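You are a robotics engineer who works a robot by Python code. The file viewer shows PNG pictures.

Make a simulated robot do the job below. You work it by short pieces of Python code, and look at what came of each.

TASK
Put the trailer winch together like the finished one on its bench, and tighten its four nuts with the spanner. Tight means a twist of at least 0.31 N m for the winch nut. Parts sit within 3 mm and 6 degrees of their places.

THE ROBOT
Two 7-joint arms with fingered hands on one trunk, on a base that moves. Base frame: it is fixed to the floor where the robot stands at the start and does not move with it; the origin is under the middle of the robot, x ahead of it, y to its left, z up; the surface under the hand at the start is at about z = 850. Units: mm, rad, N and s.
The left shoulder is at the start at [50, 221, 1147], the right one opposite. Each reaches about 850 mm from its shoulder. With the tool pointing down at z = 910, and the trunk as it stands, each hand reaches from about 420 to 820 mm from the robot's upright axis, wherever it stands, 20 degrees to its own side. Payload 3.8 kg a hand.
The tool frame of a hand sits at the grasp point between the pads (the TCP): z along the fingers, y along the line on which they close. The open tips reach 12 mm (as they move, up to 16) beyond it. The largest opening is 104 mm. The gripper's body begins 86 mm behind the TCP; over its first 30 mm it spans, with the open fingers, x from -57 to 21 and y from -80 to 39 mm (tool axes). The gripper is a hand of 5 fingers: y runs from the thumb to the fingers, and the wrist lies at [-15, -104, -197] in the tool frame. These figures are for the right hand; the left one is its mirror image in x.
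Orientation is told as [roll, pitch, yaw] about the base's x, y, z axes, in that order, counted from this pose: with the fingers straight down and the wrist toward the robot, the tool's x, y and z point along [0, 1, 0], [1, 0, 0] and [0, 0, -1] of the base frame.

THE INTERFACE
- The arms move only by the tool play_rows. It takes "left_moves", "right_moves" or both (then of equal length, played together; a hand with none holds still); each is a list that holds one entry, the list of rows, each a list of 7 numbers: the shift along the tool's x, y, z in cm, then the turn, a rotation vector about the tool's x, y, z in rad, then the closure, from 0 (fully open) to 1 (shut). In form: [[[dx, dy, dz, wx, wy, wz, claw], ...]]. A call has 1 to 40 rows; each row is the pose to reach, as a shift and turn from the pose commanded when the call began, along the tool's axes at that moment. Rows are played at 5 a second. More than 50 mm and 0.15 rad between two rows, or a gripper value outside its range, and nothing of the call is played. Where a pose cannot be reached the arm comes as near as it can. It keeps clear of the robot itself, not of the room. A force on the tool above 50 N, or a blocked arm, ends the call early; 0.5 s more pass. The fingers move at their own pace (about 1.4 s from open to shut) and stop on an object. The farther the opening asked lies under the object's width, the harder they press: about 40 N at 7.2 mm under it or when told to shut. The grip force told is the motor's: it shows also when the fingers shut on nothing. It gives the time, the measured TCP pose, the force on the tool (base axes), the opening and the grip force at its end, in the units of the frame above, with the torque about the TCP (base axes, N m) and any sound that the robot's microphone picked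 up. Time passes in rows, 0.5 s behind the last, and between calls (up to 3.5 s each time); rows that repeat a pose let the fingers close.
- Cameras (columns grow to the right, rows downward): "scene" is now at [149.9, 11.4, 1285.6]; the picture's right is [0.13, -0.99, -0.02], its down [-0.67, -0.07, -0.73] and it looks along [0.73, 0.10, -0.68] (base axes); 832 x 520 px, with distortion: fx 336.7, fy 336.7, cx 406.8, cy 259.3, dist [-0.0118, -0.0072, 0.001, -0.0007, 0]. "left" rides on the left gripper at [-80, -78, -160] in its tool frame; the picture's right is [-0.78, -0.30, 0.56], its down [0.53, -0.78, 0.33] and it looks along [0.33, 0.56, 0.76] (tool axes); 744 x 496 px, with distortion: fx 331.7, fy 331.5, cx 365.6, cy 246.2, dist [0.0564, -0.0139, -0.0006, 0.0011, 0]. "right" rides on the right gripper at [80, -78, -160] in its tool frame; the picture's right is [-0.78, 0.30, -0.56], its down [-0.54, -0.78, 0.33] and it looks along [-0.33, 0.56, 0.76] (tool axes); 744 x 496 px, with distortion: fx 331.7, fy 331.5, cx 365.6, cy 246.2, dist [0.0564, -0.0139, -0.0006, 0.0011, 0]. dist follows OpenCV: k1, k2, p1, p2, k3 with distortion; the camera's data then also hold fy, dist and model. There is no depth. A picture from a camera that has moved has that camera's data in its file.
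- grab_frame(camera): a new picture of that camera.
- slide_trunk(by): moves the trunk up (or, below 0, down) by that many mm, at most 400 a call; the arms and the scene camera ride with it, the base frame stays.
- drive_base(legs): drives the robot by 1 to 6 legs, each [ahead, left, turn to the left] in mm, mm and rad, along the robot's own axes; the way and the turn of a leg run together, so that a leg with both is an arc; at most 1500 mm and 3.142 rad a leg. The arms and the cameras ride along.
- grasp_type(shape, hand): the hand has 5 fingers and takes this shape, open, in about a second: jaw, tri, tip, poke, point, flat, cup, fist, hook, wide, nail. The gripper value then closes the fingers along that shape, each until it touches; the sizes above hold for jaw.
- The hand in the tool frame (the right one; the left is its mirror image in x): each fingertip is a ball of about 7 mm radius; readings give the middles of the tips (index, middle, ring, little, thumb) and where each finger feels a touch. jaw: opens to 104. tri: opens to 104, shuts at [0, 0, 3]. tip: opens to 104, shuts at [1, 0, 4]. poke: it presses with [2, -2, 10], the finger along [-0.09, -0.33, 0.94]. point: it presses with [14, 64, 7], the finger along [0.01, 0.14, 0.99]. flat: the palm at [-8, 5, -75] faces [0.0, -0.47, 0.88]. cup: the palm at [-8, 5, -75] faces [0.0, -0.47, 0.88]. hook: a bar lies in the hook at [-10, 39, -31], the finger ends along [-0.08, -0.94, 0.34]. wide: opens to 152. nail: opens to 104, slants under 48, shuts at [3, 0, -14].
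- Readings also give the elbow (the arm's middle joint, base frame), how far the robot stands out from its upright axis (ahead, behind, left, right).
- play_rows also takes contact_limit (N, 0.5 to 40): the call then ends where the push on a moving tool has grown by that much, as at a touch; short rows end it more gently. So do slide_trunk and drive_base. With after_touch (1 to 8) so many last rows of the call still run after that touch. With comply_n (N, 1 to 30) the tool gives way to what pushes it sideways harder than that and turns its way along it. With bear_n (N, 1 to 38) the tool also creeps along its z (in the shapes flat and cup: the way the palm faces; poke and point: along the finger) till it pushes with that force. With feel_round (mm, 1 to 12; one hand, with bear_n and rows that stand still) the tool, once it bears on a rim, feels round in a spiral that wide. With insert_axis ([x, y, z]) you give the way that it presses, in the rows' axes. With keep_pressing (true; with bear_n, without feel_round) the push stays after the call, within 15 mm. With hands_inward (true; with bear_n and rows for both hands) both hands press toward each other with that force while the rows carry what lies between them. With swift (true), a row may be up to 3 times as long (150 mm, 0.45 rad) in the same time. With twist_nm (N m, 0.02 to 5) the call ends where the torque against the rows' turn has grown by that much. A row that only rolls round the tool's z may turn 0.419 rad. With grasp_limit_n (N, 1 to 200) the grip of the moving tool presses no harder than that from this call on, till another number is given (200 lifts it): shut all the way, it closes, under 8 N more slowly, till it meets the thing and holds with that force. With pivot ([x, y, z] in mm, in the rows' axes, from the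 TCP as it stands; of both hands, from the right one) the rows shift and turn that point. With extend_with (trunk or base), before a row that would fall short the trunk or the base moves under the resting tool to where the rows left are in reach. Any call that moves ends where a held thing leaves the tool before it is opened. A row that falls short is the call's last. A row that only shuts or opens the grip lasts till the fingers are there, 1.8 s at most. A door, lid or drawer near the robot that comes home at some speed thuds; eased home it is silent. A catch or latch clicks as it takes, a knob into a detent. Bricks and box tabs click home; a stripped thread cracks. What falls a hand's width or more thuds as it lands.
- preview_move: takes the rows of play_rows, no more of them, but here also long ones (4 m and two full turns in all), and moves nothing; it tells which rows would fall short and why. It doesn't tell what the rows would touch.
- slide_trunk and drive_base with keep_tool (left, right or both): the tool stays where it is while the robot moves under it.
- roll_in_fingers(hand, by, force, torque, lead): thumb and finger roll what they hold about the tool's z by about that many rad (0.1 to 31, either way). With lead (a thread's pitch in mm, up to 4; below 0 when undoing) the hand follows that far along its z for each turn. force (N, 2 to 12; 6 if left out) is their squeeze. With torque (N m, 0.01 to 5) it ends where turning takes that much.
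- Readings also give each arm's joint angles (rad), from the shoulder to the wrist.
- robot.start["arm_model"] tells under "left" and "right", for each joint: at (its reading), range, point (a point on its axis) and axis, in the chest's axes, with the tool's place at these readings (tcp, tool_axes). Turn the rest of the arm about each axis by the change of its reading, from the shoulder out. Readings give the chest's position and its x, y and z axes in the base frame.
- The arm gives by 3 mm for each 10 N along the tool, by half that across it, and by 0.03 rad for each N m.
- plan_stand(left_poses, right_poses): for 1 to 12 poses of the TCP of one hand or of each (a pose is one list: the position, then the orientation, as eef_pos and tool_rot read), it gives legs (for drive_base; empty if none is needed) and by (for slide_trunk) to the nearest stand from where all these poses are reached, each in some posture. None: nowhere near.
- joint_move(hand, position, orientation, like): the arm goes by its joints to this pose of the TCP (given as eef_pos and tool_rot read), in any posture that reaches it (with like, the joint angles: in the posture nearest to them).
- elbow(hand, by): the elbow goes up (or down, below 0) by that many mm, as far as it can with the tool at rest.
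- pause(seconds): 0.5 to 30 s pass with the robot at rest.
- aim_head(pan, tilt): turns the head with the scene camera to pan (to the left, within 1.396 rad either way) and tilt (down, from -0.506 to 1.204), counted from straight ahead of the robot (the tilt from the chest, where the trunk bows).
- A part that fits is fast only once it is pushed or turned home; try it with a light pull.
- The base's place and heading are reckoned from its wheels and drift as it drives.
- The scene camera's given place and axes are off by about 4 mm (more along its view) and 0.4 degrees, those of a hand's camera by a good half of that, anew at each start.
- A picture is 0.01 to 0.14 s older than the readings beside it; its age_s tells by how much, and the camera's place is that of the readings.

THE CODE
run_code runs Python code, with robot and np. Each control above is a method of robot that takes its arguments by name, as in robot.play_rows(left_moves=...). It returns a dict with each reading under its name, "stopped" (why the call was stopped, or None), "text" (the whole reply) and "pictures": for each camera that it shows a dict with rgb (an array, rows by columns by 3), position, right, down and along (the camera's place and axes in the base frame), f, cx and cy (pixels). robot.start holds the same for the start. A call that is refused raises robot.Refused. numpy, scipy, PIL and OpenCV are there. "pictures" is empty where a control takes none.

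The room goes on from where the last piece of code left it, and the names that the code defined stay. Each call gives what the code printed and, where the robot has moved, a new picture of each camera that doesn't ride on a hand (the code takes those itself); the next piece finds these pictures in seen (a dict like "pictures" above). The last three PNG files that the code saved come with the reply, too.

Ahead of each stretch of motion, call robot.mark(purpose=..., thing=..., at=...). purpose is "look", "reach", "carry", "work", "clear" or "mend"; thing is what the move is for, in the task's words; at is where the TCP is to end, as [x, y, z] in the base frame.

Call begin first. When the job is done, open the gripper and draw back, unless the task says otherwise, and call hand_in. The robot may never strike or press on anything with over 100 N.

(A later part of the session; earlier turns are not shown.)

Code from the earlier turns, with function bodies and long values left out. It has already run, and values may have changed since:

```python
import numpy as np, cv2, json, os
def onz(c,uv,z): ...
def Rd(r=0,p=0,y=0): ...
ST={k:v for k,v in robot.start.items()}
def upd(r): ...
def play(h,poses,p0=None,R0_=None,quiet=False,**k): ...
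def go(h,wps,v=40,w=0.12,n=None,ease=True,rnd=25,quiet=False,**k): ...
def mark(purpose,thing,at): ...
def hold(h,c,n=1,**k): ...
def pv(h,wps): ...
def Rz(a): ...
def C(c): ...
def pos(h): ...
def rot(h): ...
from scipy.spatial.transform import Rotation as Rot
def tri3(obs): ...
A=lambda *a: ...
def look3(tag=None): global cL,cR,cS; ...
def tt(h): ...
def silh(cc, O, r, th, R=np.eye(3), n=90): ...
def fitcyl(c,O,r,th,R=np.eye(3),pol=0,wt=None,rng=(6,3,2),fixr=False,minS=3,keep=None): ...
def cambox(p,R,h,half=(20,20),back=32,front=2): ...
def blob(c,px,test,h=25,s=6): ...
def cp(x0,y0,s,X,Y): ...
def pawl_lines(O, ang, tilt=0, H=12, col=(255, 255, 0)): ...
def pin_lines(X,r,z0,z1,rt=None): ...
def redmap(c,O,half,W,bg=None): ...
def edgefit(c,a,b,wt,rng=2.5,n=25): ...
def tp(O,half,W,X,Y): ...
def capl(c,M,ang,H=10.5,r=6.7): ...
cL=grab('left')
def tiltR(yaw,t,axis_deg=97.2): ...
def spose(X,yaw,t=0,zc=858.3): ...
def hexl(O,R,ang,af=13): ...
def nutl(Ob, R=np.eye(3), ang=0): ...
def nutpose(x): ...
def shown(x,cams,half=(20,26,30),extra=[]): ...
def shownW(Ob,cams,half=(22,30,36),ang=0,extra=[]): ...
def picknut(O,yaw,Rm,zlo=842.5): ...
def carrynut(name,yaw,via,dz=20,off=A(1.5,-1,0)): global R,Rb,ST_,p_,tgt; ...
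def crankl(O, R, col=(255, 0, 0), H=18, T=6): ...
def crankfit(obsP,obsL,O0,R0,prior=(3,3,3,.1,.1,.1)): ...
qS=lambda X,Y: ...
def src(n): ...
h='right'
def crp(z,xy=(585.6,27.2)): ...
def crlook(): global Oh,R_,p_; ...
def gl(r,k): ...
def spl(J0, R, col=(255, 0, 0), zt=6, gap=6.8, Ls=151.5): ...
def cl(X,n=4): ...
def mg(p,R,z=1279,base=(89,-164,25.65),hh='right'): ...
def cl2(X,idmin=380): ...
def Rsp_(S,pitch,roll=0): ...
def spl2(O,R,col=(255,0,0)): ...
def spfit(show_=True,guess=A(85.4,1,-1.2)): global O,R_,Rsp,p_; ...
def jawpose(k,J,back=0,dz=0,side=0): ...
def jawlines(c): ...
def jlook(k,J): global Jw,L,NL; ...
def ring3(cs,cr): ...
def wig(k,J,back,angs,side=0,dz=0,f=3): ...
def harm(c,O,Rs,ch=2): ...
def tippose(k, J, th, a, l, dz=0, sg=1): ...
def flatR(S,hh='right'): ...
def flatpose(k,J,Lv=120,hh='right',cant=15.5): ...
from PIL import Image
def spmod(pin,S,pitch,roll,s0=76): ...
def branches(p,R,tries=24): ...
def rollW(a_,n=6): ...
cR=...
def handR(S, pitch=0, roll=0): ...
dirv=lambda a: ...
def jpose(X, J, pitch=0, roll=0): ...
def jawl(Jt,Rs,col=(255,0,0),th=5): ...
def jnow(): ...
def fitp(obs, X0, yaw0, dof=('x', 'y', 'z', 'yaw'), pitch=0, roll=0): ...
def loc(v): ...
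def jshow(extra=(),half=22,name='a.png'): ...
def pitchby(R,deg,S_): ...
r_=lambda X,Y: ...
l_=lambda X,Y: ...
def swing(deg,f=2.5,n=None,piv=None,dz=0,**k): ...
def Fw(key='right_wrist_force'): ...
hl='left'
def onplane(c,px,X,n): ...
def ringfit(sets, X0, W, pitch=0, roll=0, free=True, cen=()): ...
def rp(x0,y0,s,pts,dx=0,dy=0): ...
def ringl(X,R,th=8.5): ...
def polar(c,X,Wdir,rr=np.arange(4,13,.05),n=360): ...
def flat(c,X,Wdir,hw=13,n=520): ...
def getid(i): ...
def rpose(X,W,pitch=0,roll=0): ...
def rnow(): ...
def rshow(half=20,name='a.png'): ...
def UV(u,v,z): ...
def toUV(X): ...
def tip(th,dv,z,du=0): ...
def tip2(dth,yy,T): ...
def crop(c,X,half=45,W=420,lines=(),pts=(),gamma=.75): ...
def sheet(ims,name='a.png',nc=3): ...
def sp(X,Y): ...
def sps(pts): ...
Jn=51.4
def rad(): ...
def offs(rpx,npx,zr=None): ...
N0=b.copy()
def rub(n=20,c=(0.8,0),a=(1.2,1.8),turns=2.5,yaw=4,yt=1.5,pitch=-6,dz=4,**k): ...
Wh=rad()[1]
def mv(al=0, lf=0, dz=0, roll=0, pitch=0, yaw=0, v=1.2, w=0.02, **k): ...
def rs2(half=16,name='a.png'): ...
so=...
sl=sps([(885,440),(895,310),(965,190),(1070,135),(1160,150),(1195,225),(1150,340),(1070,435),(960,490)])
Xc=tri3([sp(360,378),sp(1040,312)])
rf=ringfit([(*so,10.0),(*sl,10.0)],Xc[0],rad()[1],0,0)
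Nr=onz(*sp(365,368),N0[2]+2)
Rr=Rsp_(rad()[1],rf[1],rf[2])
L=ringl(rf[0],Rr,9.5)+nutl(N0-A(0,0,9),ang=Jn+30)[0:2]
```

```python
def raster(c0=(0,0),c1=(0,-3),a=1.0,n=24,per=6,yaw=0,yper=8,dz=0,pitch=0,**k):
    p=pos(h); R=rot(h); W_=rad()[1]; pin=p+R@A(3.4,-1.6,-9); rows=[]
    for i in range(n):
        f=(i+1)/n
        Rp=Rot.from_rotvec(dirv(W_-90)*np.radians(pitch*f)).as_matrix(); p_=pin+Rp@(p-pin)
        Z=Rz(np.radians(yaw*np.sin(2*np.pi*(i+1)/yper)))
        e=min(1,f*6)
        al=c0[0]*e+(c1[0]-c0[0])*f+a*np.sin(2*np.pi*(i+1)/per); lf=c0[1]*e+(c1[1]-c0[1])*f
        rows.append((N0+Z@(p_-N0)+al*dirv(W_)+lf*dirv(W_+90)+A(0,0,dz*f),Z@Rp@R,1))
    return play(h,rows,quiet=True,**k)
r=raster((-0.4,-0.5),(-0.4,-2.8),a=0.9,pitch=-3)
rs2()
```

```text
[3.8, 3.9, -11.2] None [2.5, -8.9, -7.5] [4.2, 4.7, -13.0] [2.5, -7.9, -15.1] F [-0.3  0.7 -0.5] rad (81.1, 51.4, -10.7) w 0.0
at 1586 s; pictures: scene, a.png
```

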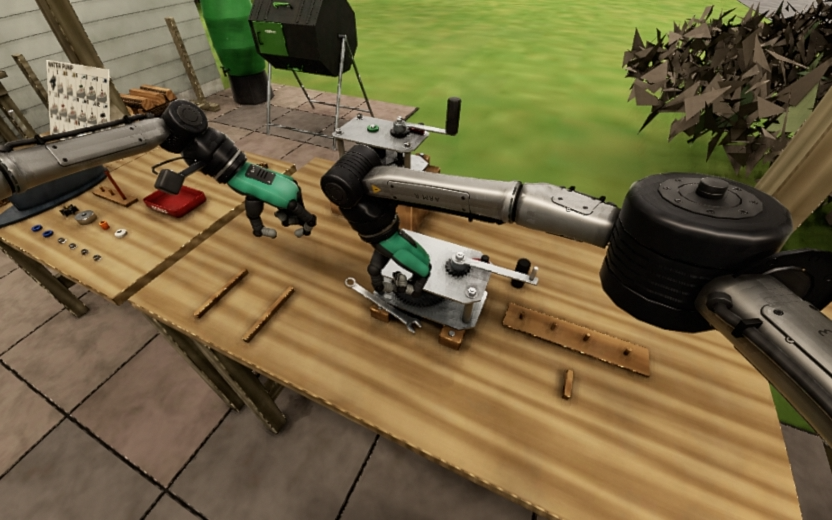

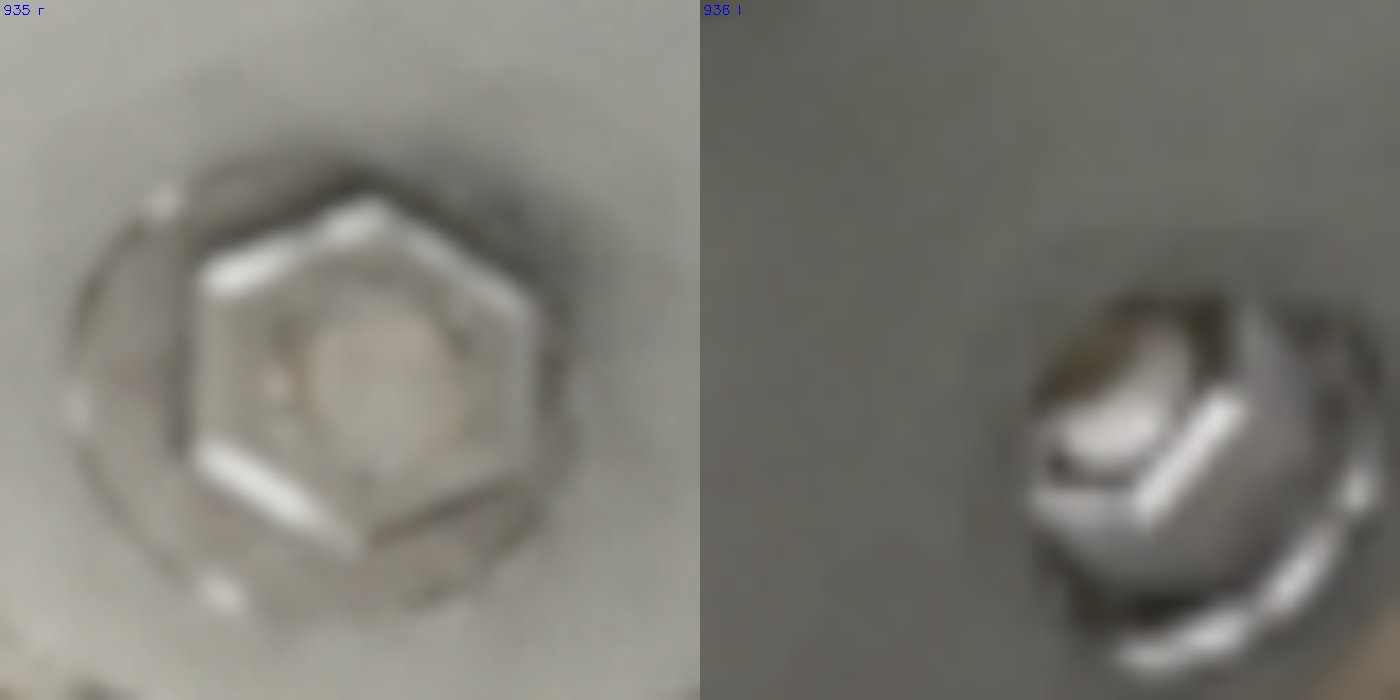

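```python
Xm=A(480,140,870)
sheet([crop(cR,Xm,120,600),crop(cL,Xm,120,600),crop(cS,Xm,120,600)],'a.png',3)
Image.fromarray(cR['rgb']).save('r.png'); Image.fromarray(cL['rgb']).save('l.png')
print(ST['stopped'],ST.get('heard'))
```

```text
stopped in row 6 (right hand): the held thing left the tool; the commanded pose is now the measured one snap
at 1586 s; pictures: a.png, r.png, l.png
```

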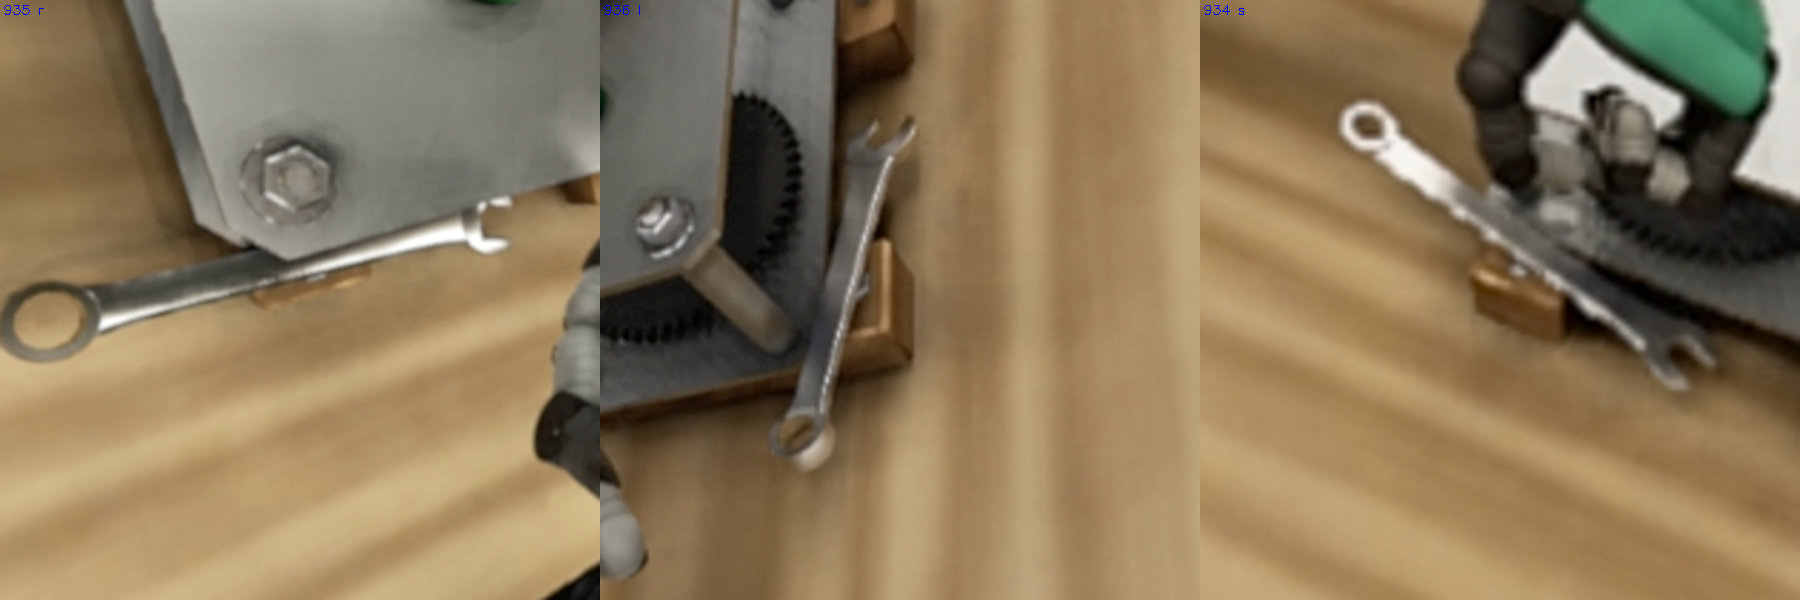

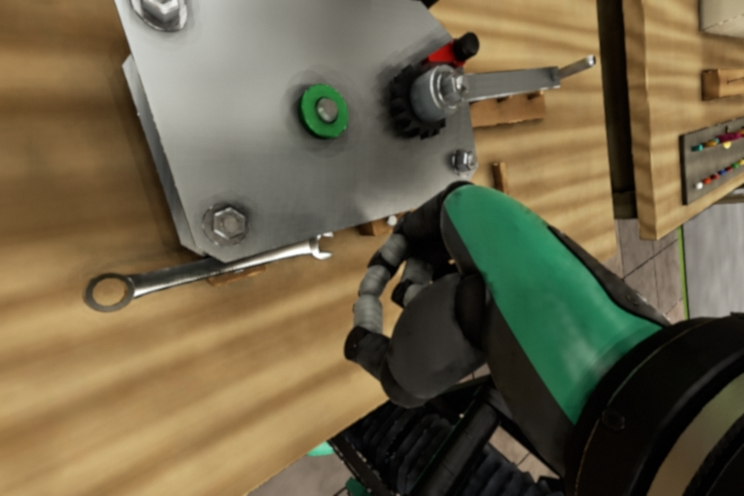

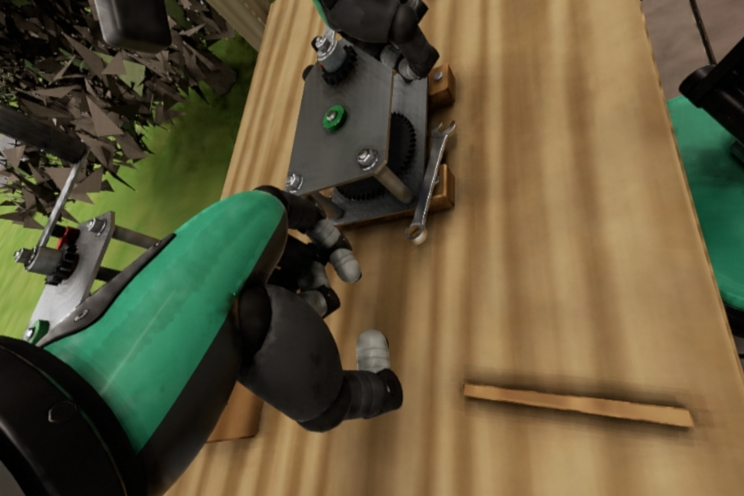

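```python
Xr=tri3([sp(50,320),sp(795,433),sp(1367,124)]); Xj=tri3([sp(497,225),sp(886,140),sp(1685,350)]); print(Xr,Xj,np.linalg.norm(Xr[0]-Xj[0]))
print([np.round(onz(C(cS),q,858)) for q in ((247,340),(292,290),(197,316),(245,272))])
O=Xr[0]; d=Xj[0]-O; S0=np.degrees(np.arctan2(d[1],d[0]))+1; pt=np.degrees(np.arcsin((d[2]+1.2)/np.linalg.norm(d))); print(S0,pt)
Rsp=Rsp_(S0,pt,0); L=spl2(O,Rsp)
sheet([crop(cR,O+Rsp@A(70,0,0),100,600,L),crop(cL,O+Rsp@A(70,0,0),100,600,L),crop(cS,O+Rsp@A(70,0,0),100,600,L),crop(cR,O,22,600),crop(cL,O,22,600),crop(cS,O,22,600)],'a.png',3)
```

```text
(array([492.92, 209.3 , 916.61]), [3.2, 3.3, 3.4]) (array([495.69,  64.6 , 875.24]), [3.5, 2.4, 1.6]) 150.52737444783654
[array([310., 317., 858.]), array([443., 335., 858.]), array([293., 447., 858.]), array([425., 464., 858.])]
-87.9044449339496 -15.477855125247164
at 1586 s; pictures: a.png
```

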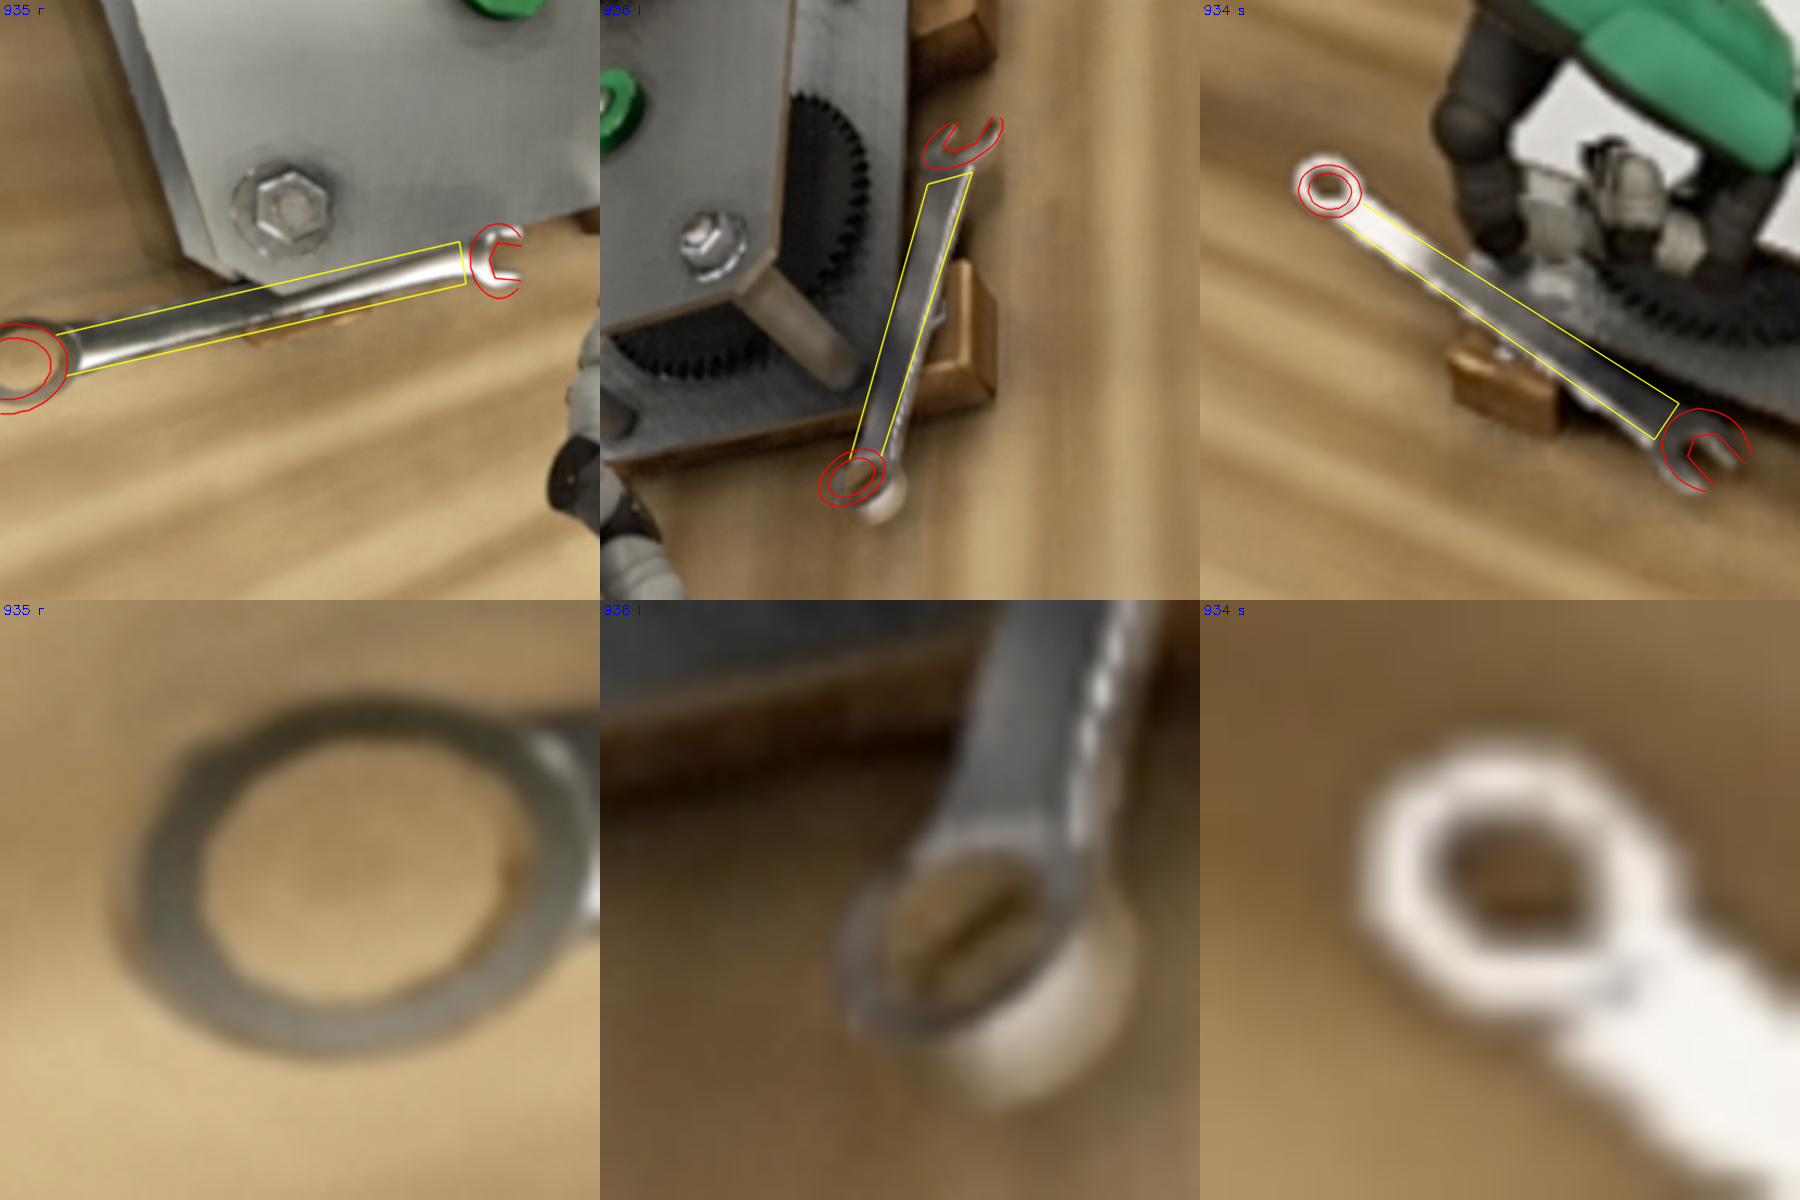

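```python
r=upd(robot.pause(seconds=1.5)); look3()
sheet([crop(cR,O+Rsp@A(70,0,0),120,600,L),crop(cL,O+Rsp@A(70,0,0),120,600,L),crop(cS,O+Rsp@A(70,0,0),120,600,L)],'a.png',3)
```

```text
at 1588 s; pictures: scene, a.png
```

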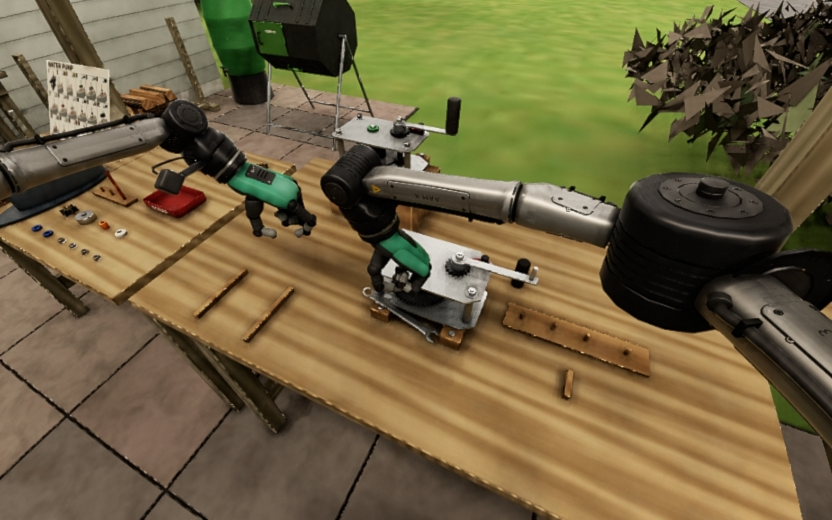

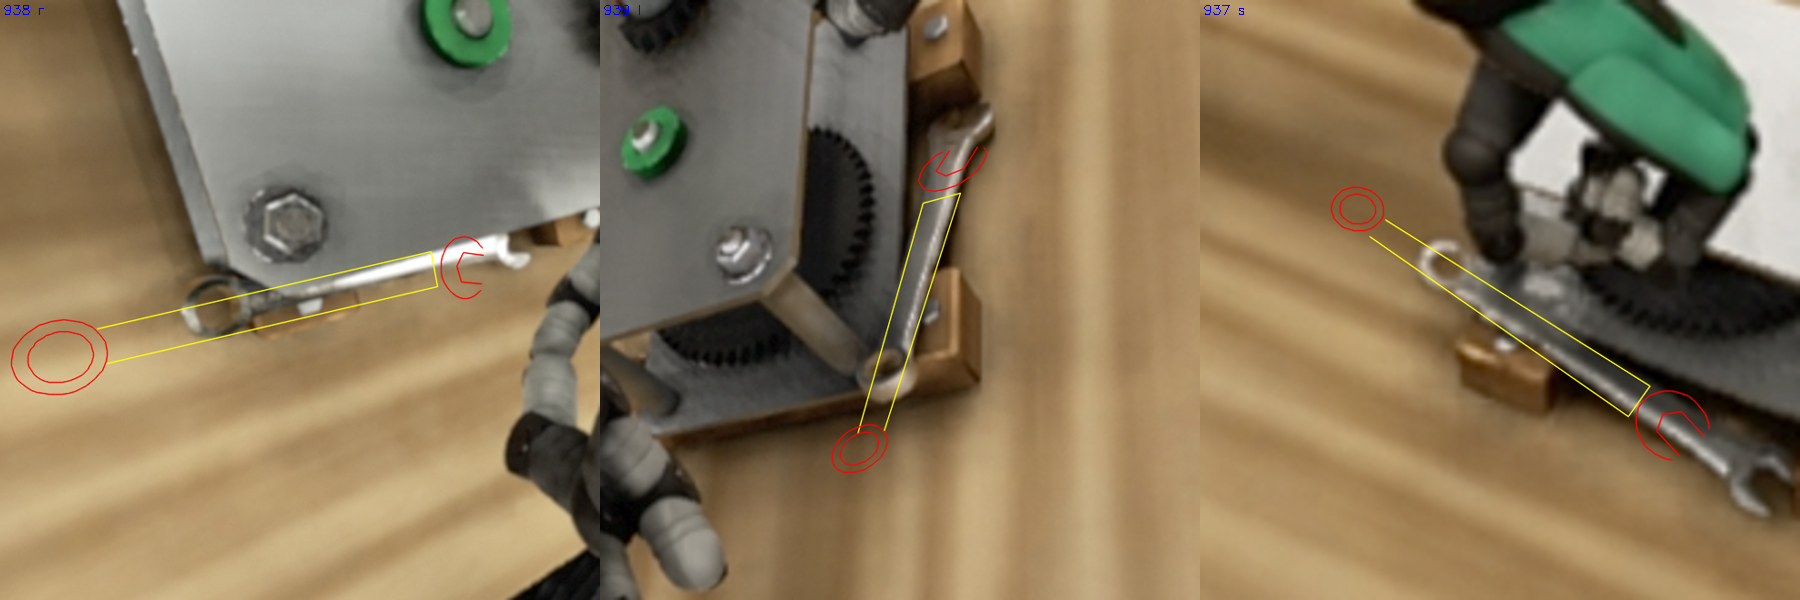

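```python
Xr=tri3([sp(217,305),sp(881,366),sp(1443,261)]); Xj=tri3([sp(962,118),sp(1760,478)]); print(Xr,Xj,np.linalg.norm(Xr[0]-Xj[0]))
O=Xr[0]; d=Xj[0]-O; S0=np.degrees(np.arctan2(d[1],d[0]))+1; pt=np.degrees(np.arcsin((d[2]+1.2)/np.linalg.norm(d))); print(S0,pt,toUV(O))
Rsp=Rsp_(S0,pt,0); L=spl2(O,Rsp)
sheet([crop(cR,O,35,600,L),crop(cL,O,35,600,L),crop(cS,O,35,600,L),crop(cR,O,35,600),crop(cL,O,35,600),crop(cS,O,35,600)],'a.png',3)
```

```text
(array([498.11, 170.54, 902.97]), [1.7, 0.6, 1.4]) (array([501.35,  27.75, 861.47]), [0.3, 0.3]) 148.73276947067552
-87.69853715944134 -15.719452488255317 [-69.2  82.4 903. ]
at 1588 s; pictures: a.png
```

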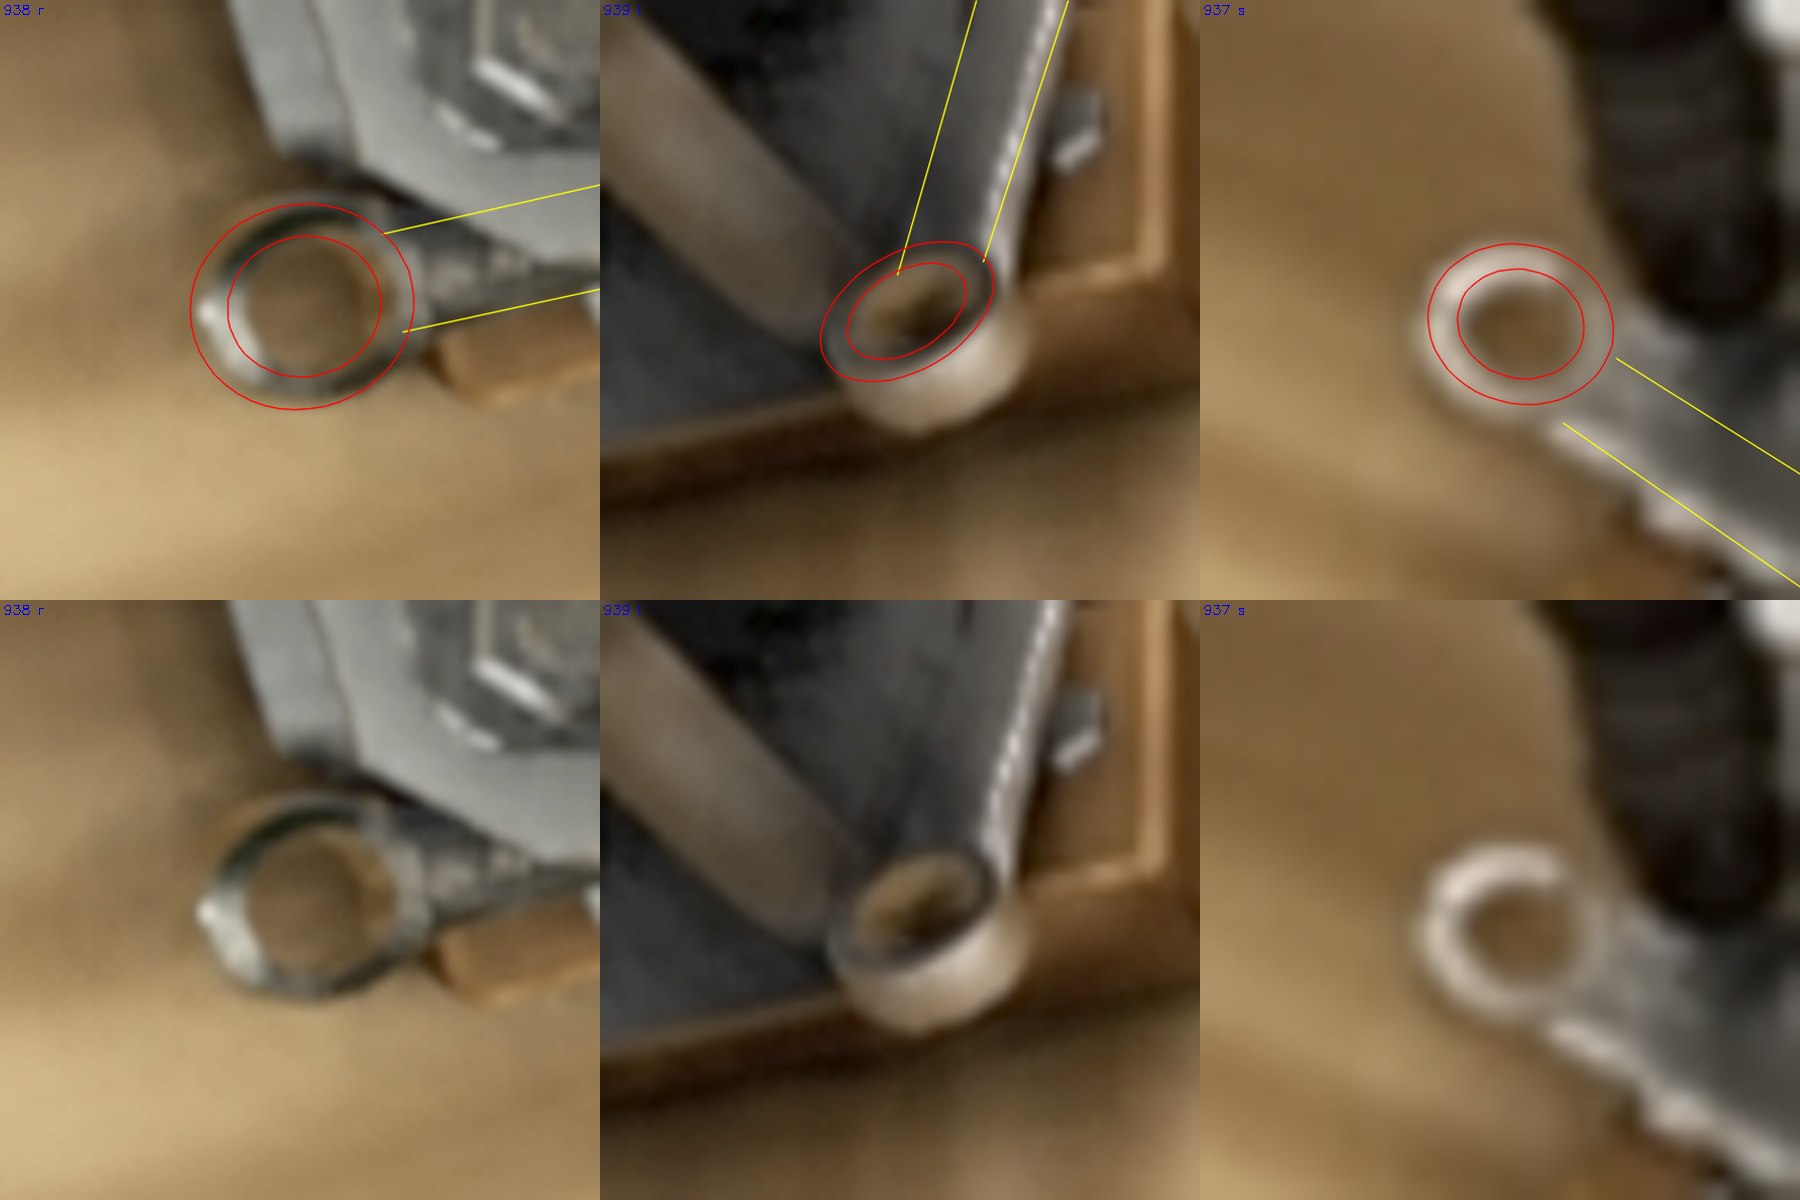

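```python
def leanL(yaw,t):
    # lean the hand's body toward its tool +x by t degrees
    R=Rd(0,0,yaw); return Rot.from_rotvec(R[:,1]*np.radians(t)).as_matrix()@R if (Rot.from_rotvec(R[:,1]*np.radians(t)).as_matrix()@(-R[:,2]))@R[:,0]*t>0 else Rot.from_rotvec(-R[:,1]*np.radians(t)).as_matrix()@R
RL=leanL(35,30); print(np.round(RL,2))
Cr=O-4.3*Rsp[:,2]; pinc=A(-3,-1,-13.5)
pL=Cr-RL@pinc; print(Cr,pL)
WLs=[(pL-RL@A(0,0,70)+A(0,10,0),RL),(pL-RL@A(0,0,22),RL),(pL,RL)]
drag=[(Cr+A(-25,2,5),leanL(42,28)),(A(425,165,890),leanL(56,24)),(A(372,152,861),leanL(70,18))]
WD=[(X-R_@pinc,R_) for X,R_ in drag]
print(pv(hl,WLs+WD))
for a,b in WLs+WD: print(np.round(a),'cam',np.round(a+b@A(-80,-78,-160)),'wrist',np.round(a+b@A(15,-104,-197)),'idx',toUV(a+b@A(-3,50,-22)))
wr=[(A(450,20,1010),Rd(0,0,0),0.74),(A(460,-70,1000),Rd(0,0,45),0.74)]
print(pv(h,[(a,b) for a,b,c in wr]))
```

```text
[[-0.5   0.82  0.29]
 [ 0.71  0.57 -0.41]
 [-0.5   0.   -0.87]]
[498.06 171.7  898.83] [501.26 168.87 885.64]
every row is in reach
[481. 208. 946.] cam [ 411.  172. 1125.] wrist [ 332.  239. 1109.] idx [-41.1 151.9 966.8]
[495. 178. 905.] cam [ 425.  142. 1083.] wrist [ 346.  210. 1068.] idx [-31.1 120.8 925.2]
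[501. 169. 886.] cam [ 431.  133. 1064.] wrist [ 352.  201. 1049.] idx [-26.  111.1 906.2]
[476. 172. 891.] cam [ 415.  123. 1069.] wrist [ 328.  181. 1057.] idx [-54.1 121.  911.3]
[428. 164. 876.] cam [ 391.   95. 1055.] wrist [ 292.  131. 1050.] idx [-111.4  126.7  897.8]
[374. 152. 847.] cam [ 372.   70. 1024.] wrist [ 267.   80. 1030.] idx [-175.7  126.3  869.1]
every row is in reach
at 1588 s; pictures: scene
```

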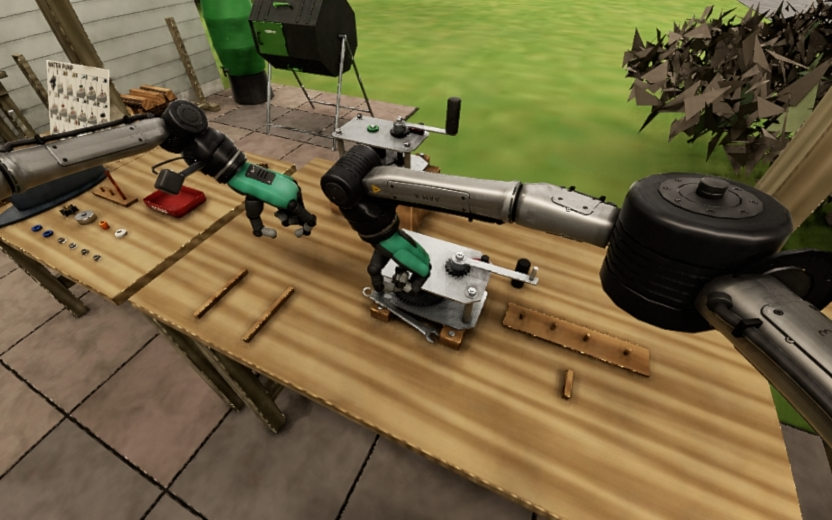

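```python
mark('mend','spanner',pL)
r=go(h,wr,v=30,w=0.12,rnd=15)
r=go(hl,[(WLs[0][0]+A(-10,15,10),RL,0.62),WLs[1]+(0.62,)],v=22,w=0.12,rnd=12)
look3(); print(pos(hl),ST['left_fingertips'])
sheet([crop(cL,O,45,600,L),crop(cR,O,45,600,L),crop(cS,O,45,600,L)],'a.png',3)
```

```text
right t 1591.4 pos [477.2, -60.4, 998.8] rot [ 0.2 -0.1 45.8] F [-0.3, 0.1, 0.2] T [-0.01, 0.01, -0.02] w 26.5 g 0.0 stopped None
   | right joints allow a turn about the tool's z of: [5.411, -0.698]
left t 1595.9 pos [509.1, 187.9, 905.0] rot [-30.    0.1  35.8] F [0.2, -0.1, -0.2] T [-0.01, 0.03, 0.02] w 39.9 g 0.0 stopped None
   | left joints allow a turn about the tool's z of: [6.283, -2.618]
[495.96 178.21 905.  ] [[-0.6, 27.3, -13.0], [7.8, -2.2, -47.5], [24.7, -7.1, -56.4], [36.6, -8.4, -62.2], [-1.7, -27.4, -15.0]]
at 1596 s; pictures: scene, a.png
```

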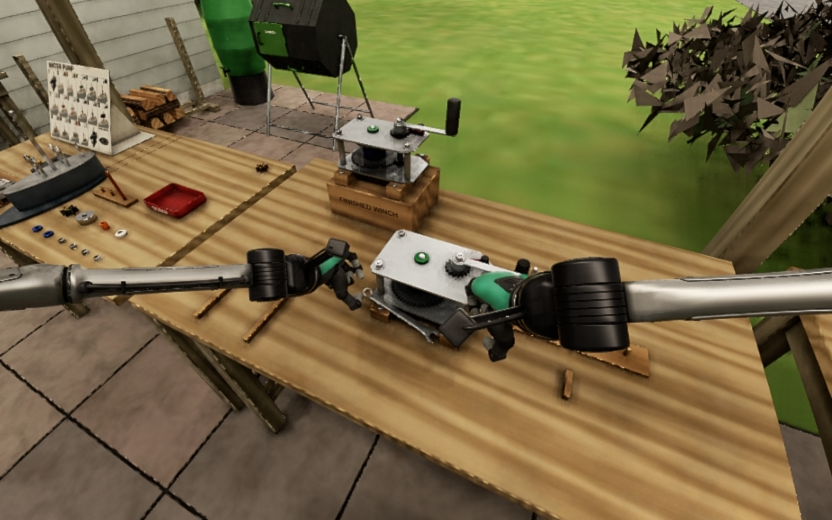

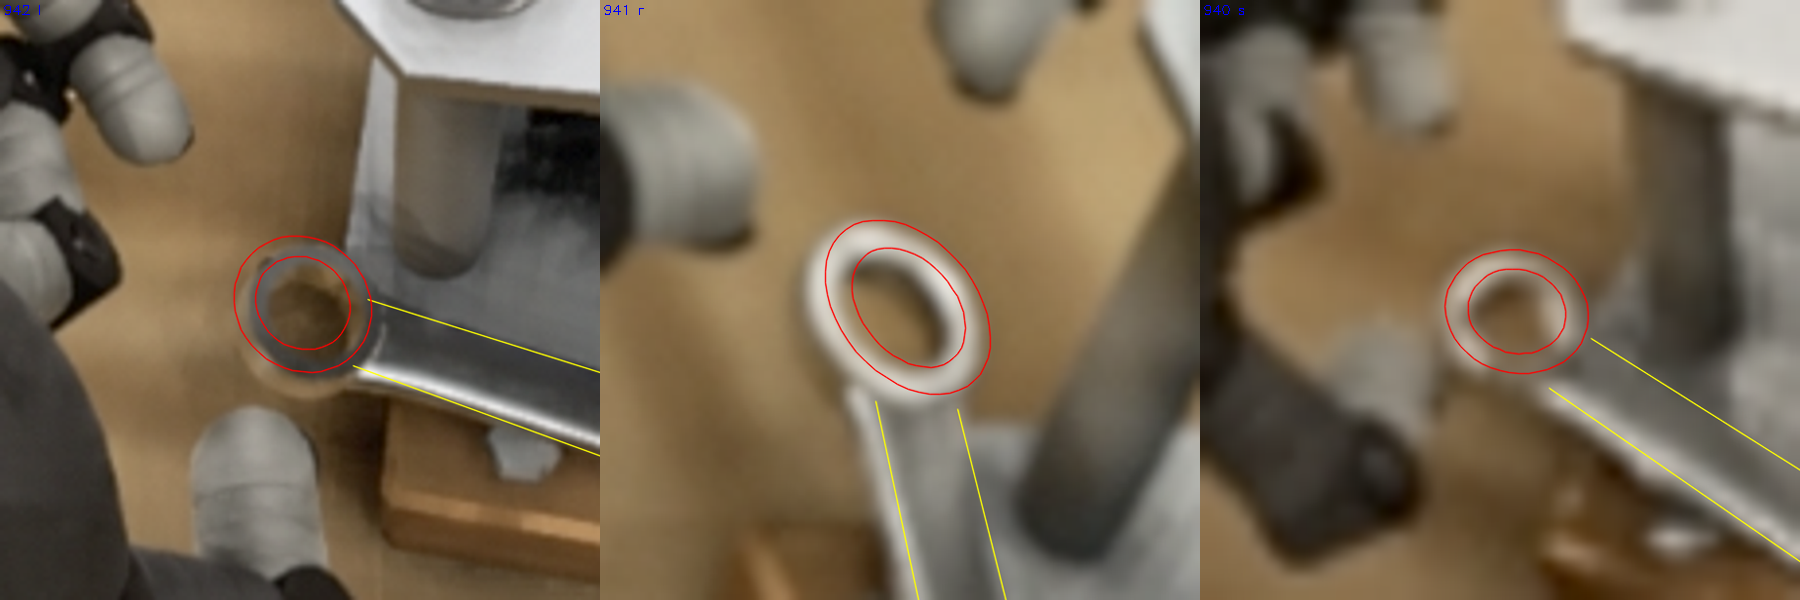

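```python
Xr=tri3([sp(313,318),sp(892,310),sp(1513,315)]); print(Xr)
O=Xr[0]; Cr=O-4.3*Rsp[:,2]; pL=Cr-RL@A(-2.5,-0.5,-13); print(pL)
r=go(hl,[(pL,RL,0.66)],v=7,contact_limit=3)
look3(); L=spl2(O,Rsp); print(pos(hl),ST['left_fingertips'])
sheet([crop(cL,O,45,600,L),crop(cR,O,45,600,L),crop(cS,O,45,600,L)],'a.png',3)
```

```text
(array([495.06, 168.31, 905.34]), [0.3, 0.7, 0.8])
[497.91 166.21 888.69]
left t 1597.2 pos [510.2, 176.2, 888.8] rot [-30.    0.1  35.8] F [0.7, 0.8, 0.2] T [0.0, 0.03, 0.01] w 35.7 g 0.0 stopped None
   | left joints allow a turn about the tool's z of: [6.283, -2.443]
[496.89 166.49 888.8 ] [[-2.3, 24.8, -13.8], [9.0, -3.7, -47.1], [25.3, -8.0, -55.8], [35.9, -7.8, -61.0], [-0.4, -26.2, -14.7]]
at 1597 s; pictures: scene, a.png
```

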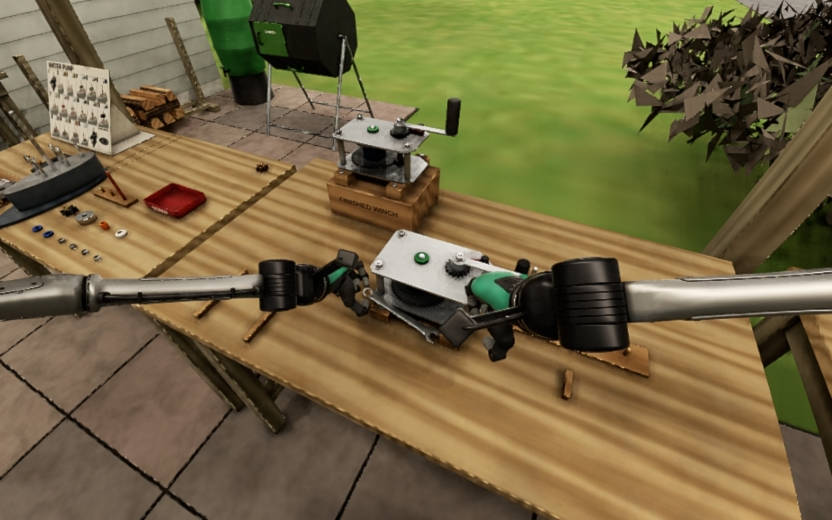

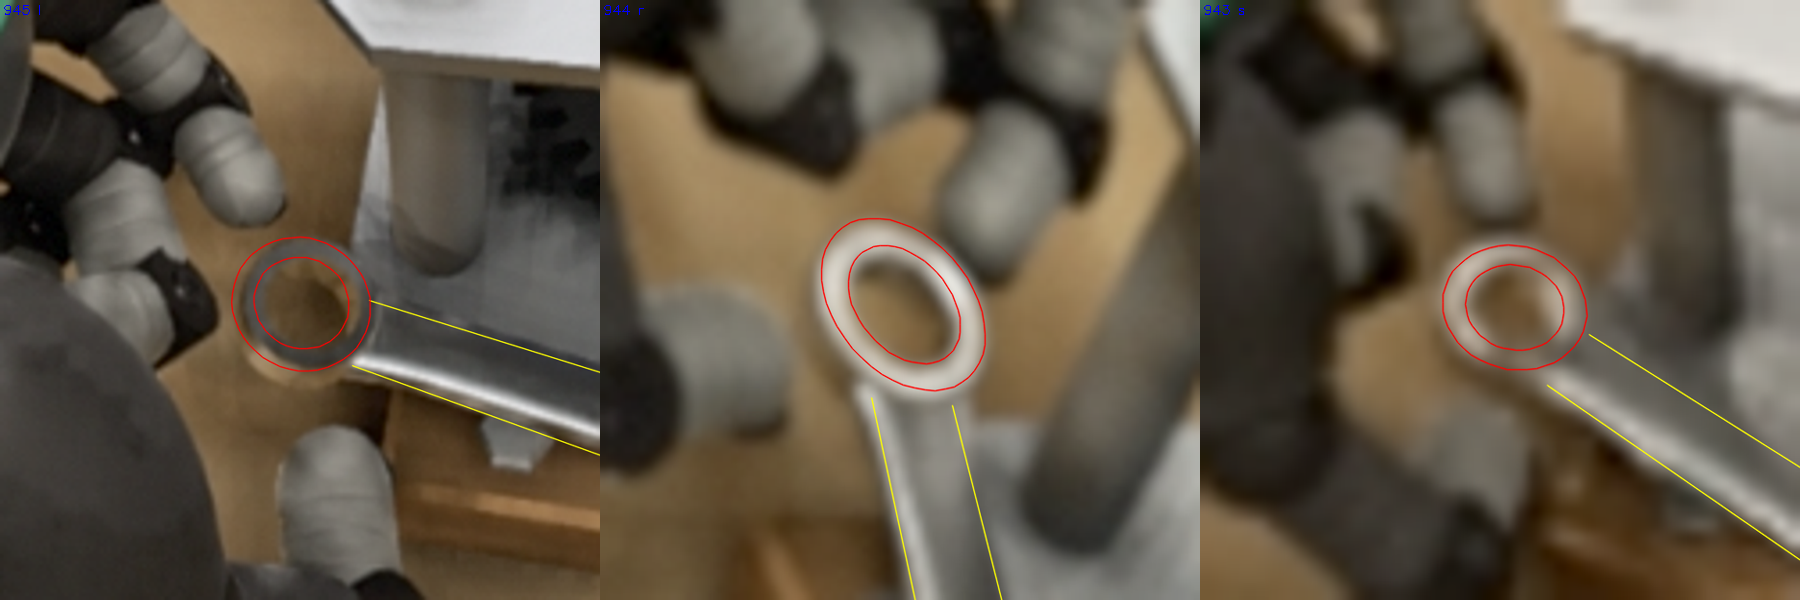

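```python
r=hold(hl,1,4,grasp_limit_n=7)
print(tt(hl),ST['left_fingertips'])
look3()
sheet([crop(cL,O,45,600,L),crop(cR,O,45,600,L),crop(cS,O,45,600,L)],'a.png',3)
```

```text
left t 1599.4 pos [509.2, 177.0, 889.4] rot [-30.    0.1  35.8] F [-0.3, 1.8, 1.0] T [0.0, 0.02, 0.05] w 15.3 g 7.1 stopped None
   | left_mean force: [-0.15, 0.81, 0.4]
   | left_touch: [[0.0, 10.3, -6.6], -, -, -, [-1.9, -11.3, -9.9]]
   | right_mean force: [-0.12, 0.03, 0.14]
   | left joints allow a turn about the tool's z of: [6.283, -2.443]
[0.0, 10.3, -6.6] None [-1.9, -11.3, -9.9] [[-2.4, 14.7, -12.9], [7.7, -3.1, -56.2], [25.7, -6.0, -63.8], [35.8, -6.8, -69.6], [-1.9, -16.3, -15.9]]
at 1599 s; pictures: scene, a.png
```

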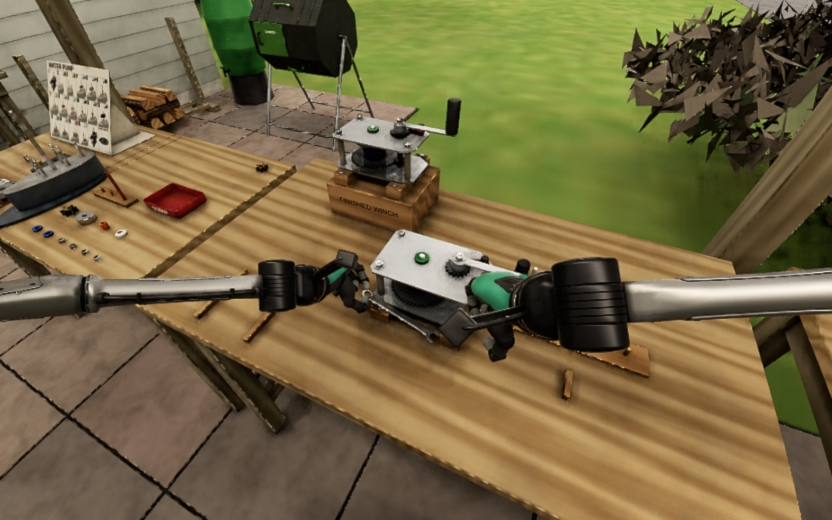

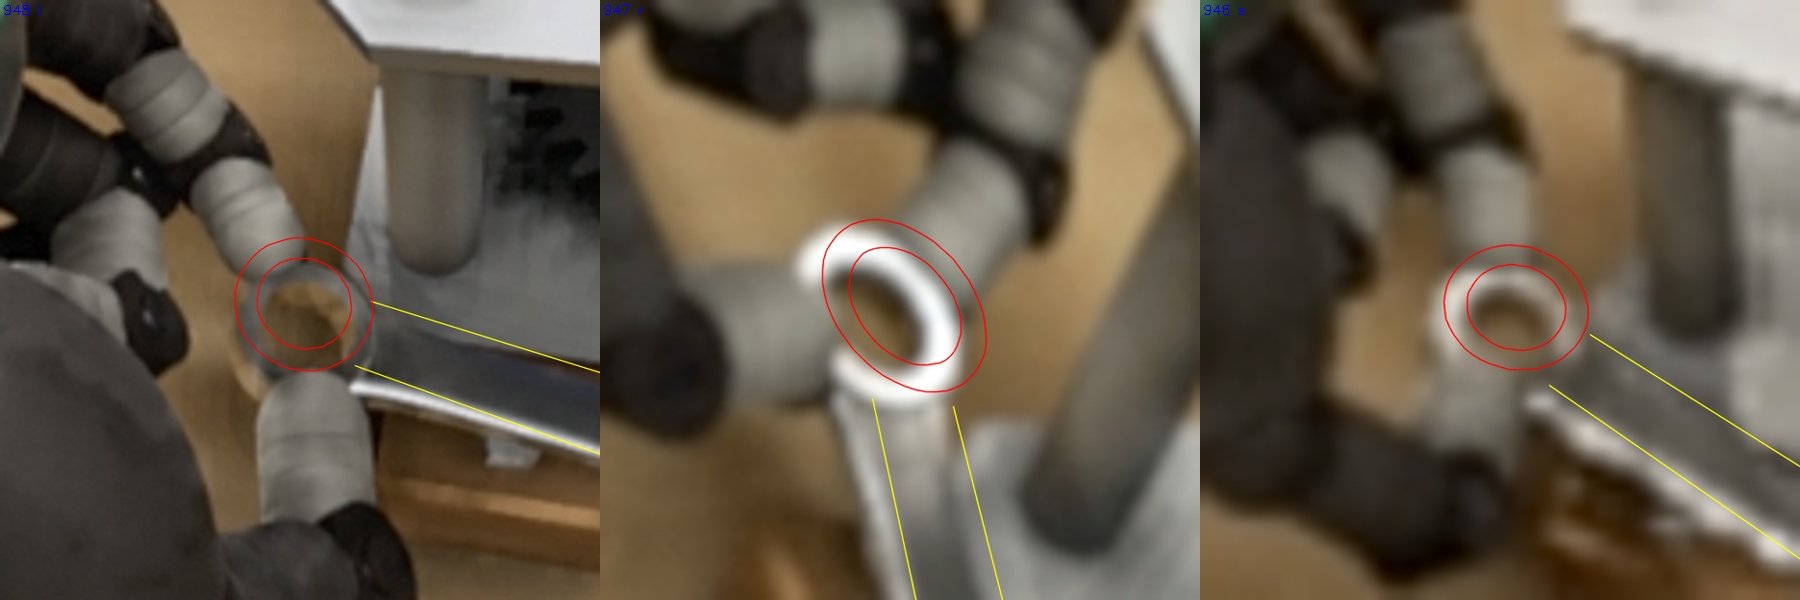

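```python
pinc=A(-1,-0.5,-10); Cr=pos(hl)+rot(hl)@pinc; print(Cr)
drag=[(Cr+A(-8,3,7),leanL(37,30)),(Cr+A(-35,2,7),leanL(45,28)),(A(425,162,893),leanL(56,24)),(A(378,152,866),leanL(68,18))]
WD=[(X-R_@pinc,R_,1) for X,R_ in drag]; print([np.round(a) for a,b,c in WD])
mark('carry','spanner',WD[-1][0])
r=go(hl,WD,v=12,w=0.06,rnd=8,contact_limit=4)
print(tt(hl),pos(hl))
look3()
Xm=A(420,95,860)
sheet([crop(cL,Xm,110,600),crop(cR,Xm,110,600),crop(cS,Xm,110,600)],'a.png',3)
```

```text
[493.13 170.42 898.56]
[array([488., 170., 896.]), array([461., 170., 896.]), array([428., 161., 883.]), array([380., 152., 856.])]
left t 1605.2 pos [392.9, 159.4, 855.4] rot [-18.2  -0.2  68.6] F [-1.3, 0.1, -0.9] T [0.04, -0.03, 0.01] w 14.2 g 6.5 stopped None
   | left_touch: [[-5.5, 9.3, -6.7], -, -, -, [-6.2, -12.5, -7.8]]
   | left joints allow a turn about the tool's z of: [6.283, -1.396]
[-5.5, 9.3, -6.7] None [-6.2, -12.5, -7.8] [379.36 151.37 855.4 ]
at 1605 s; pictures: scene, a.png
```

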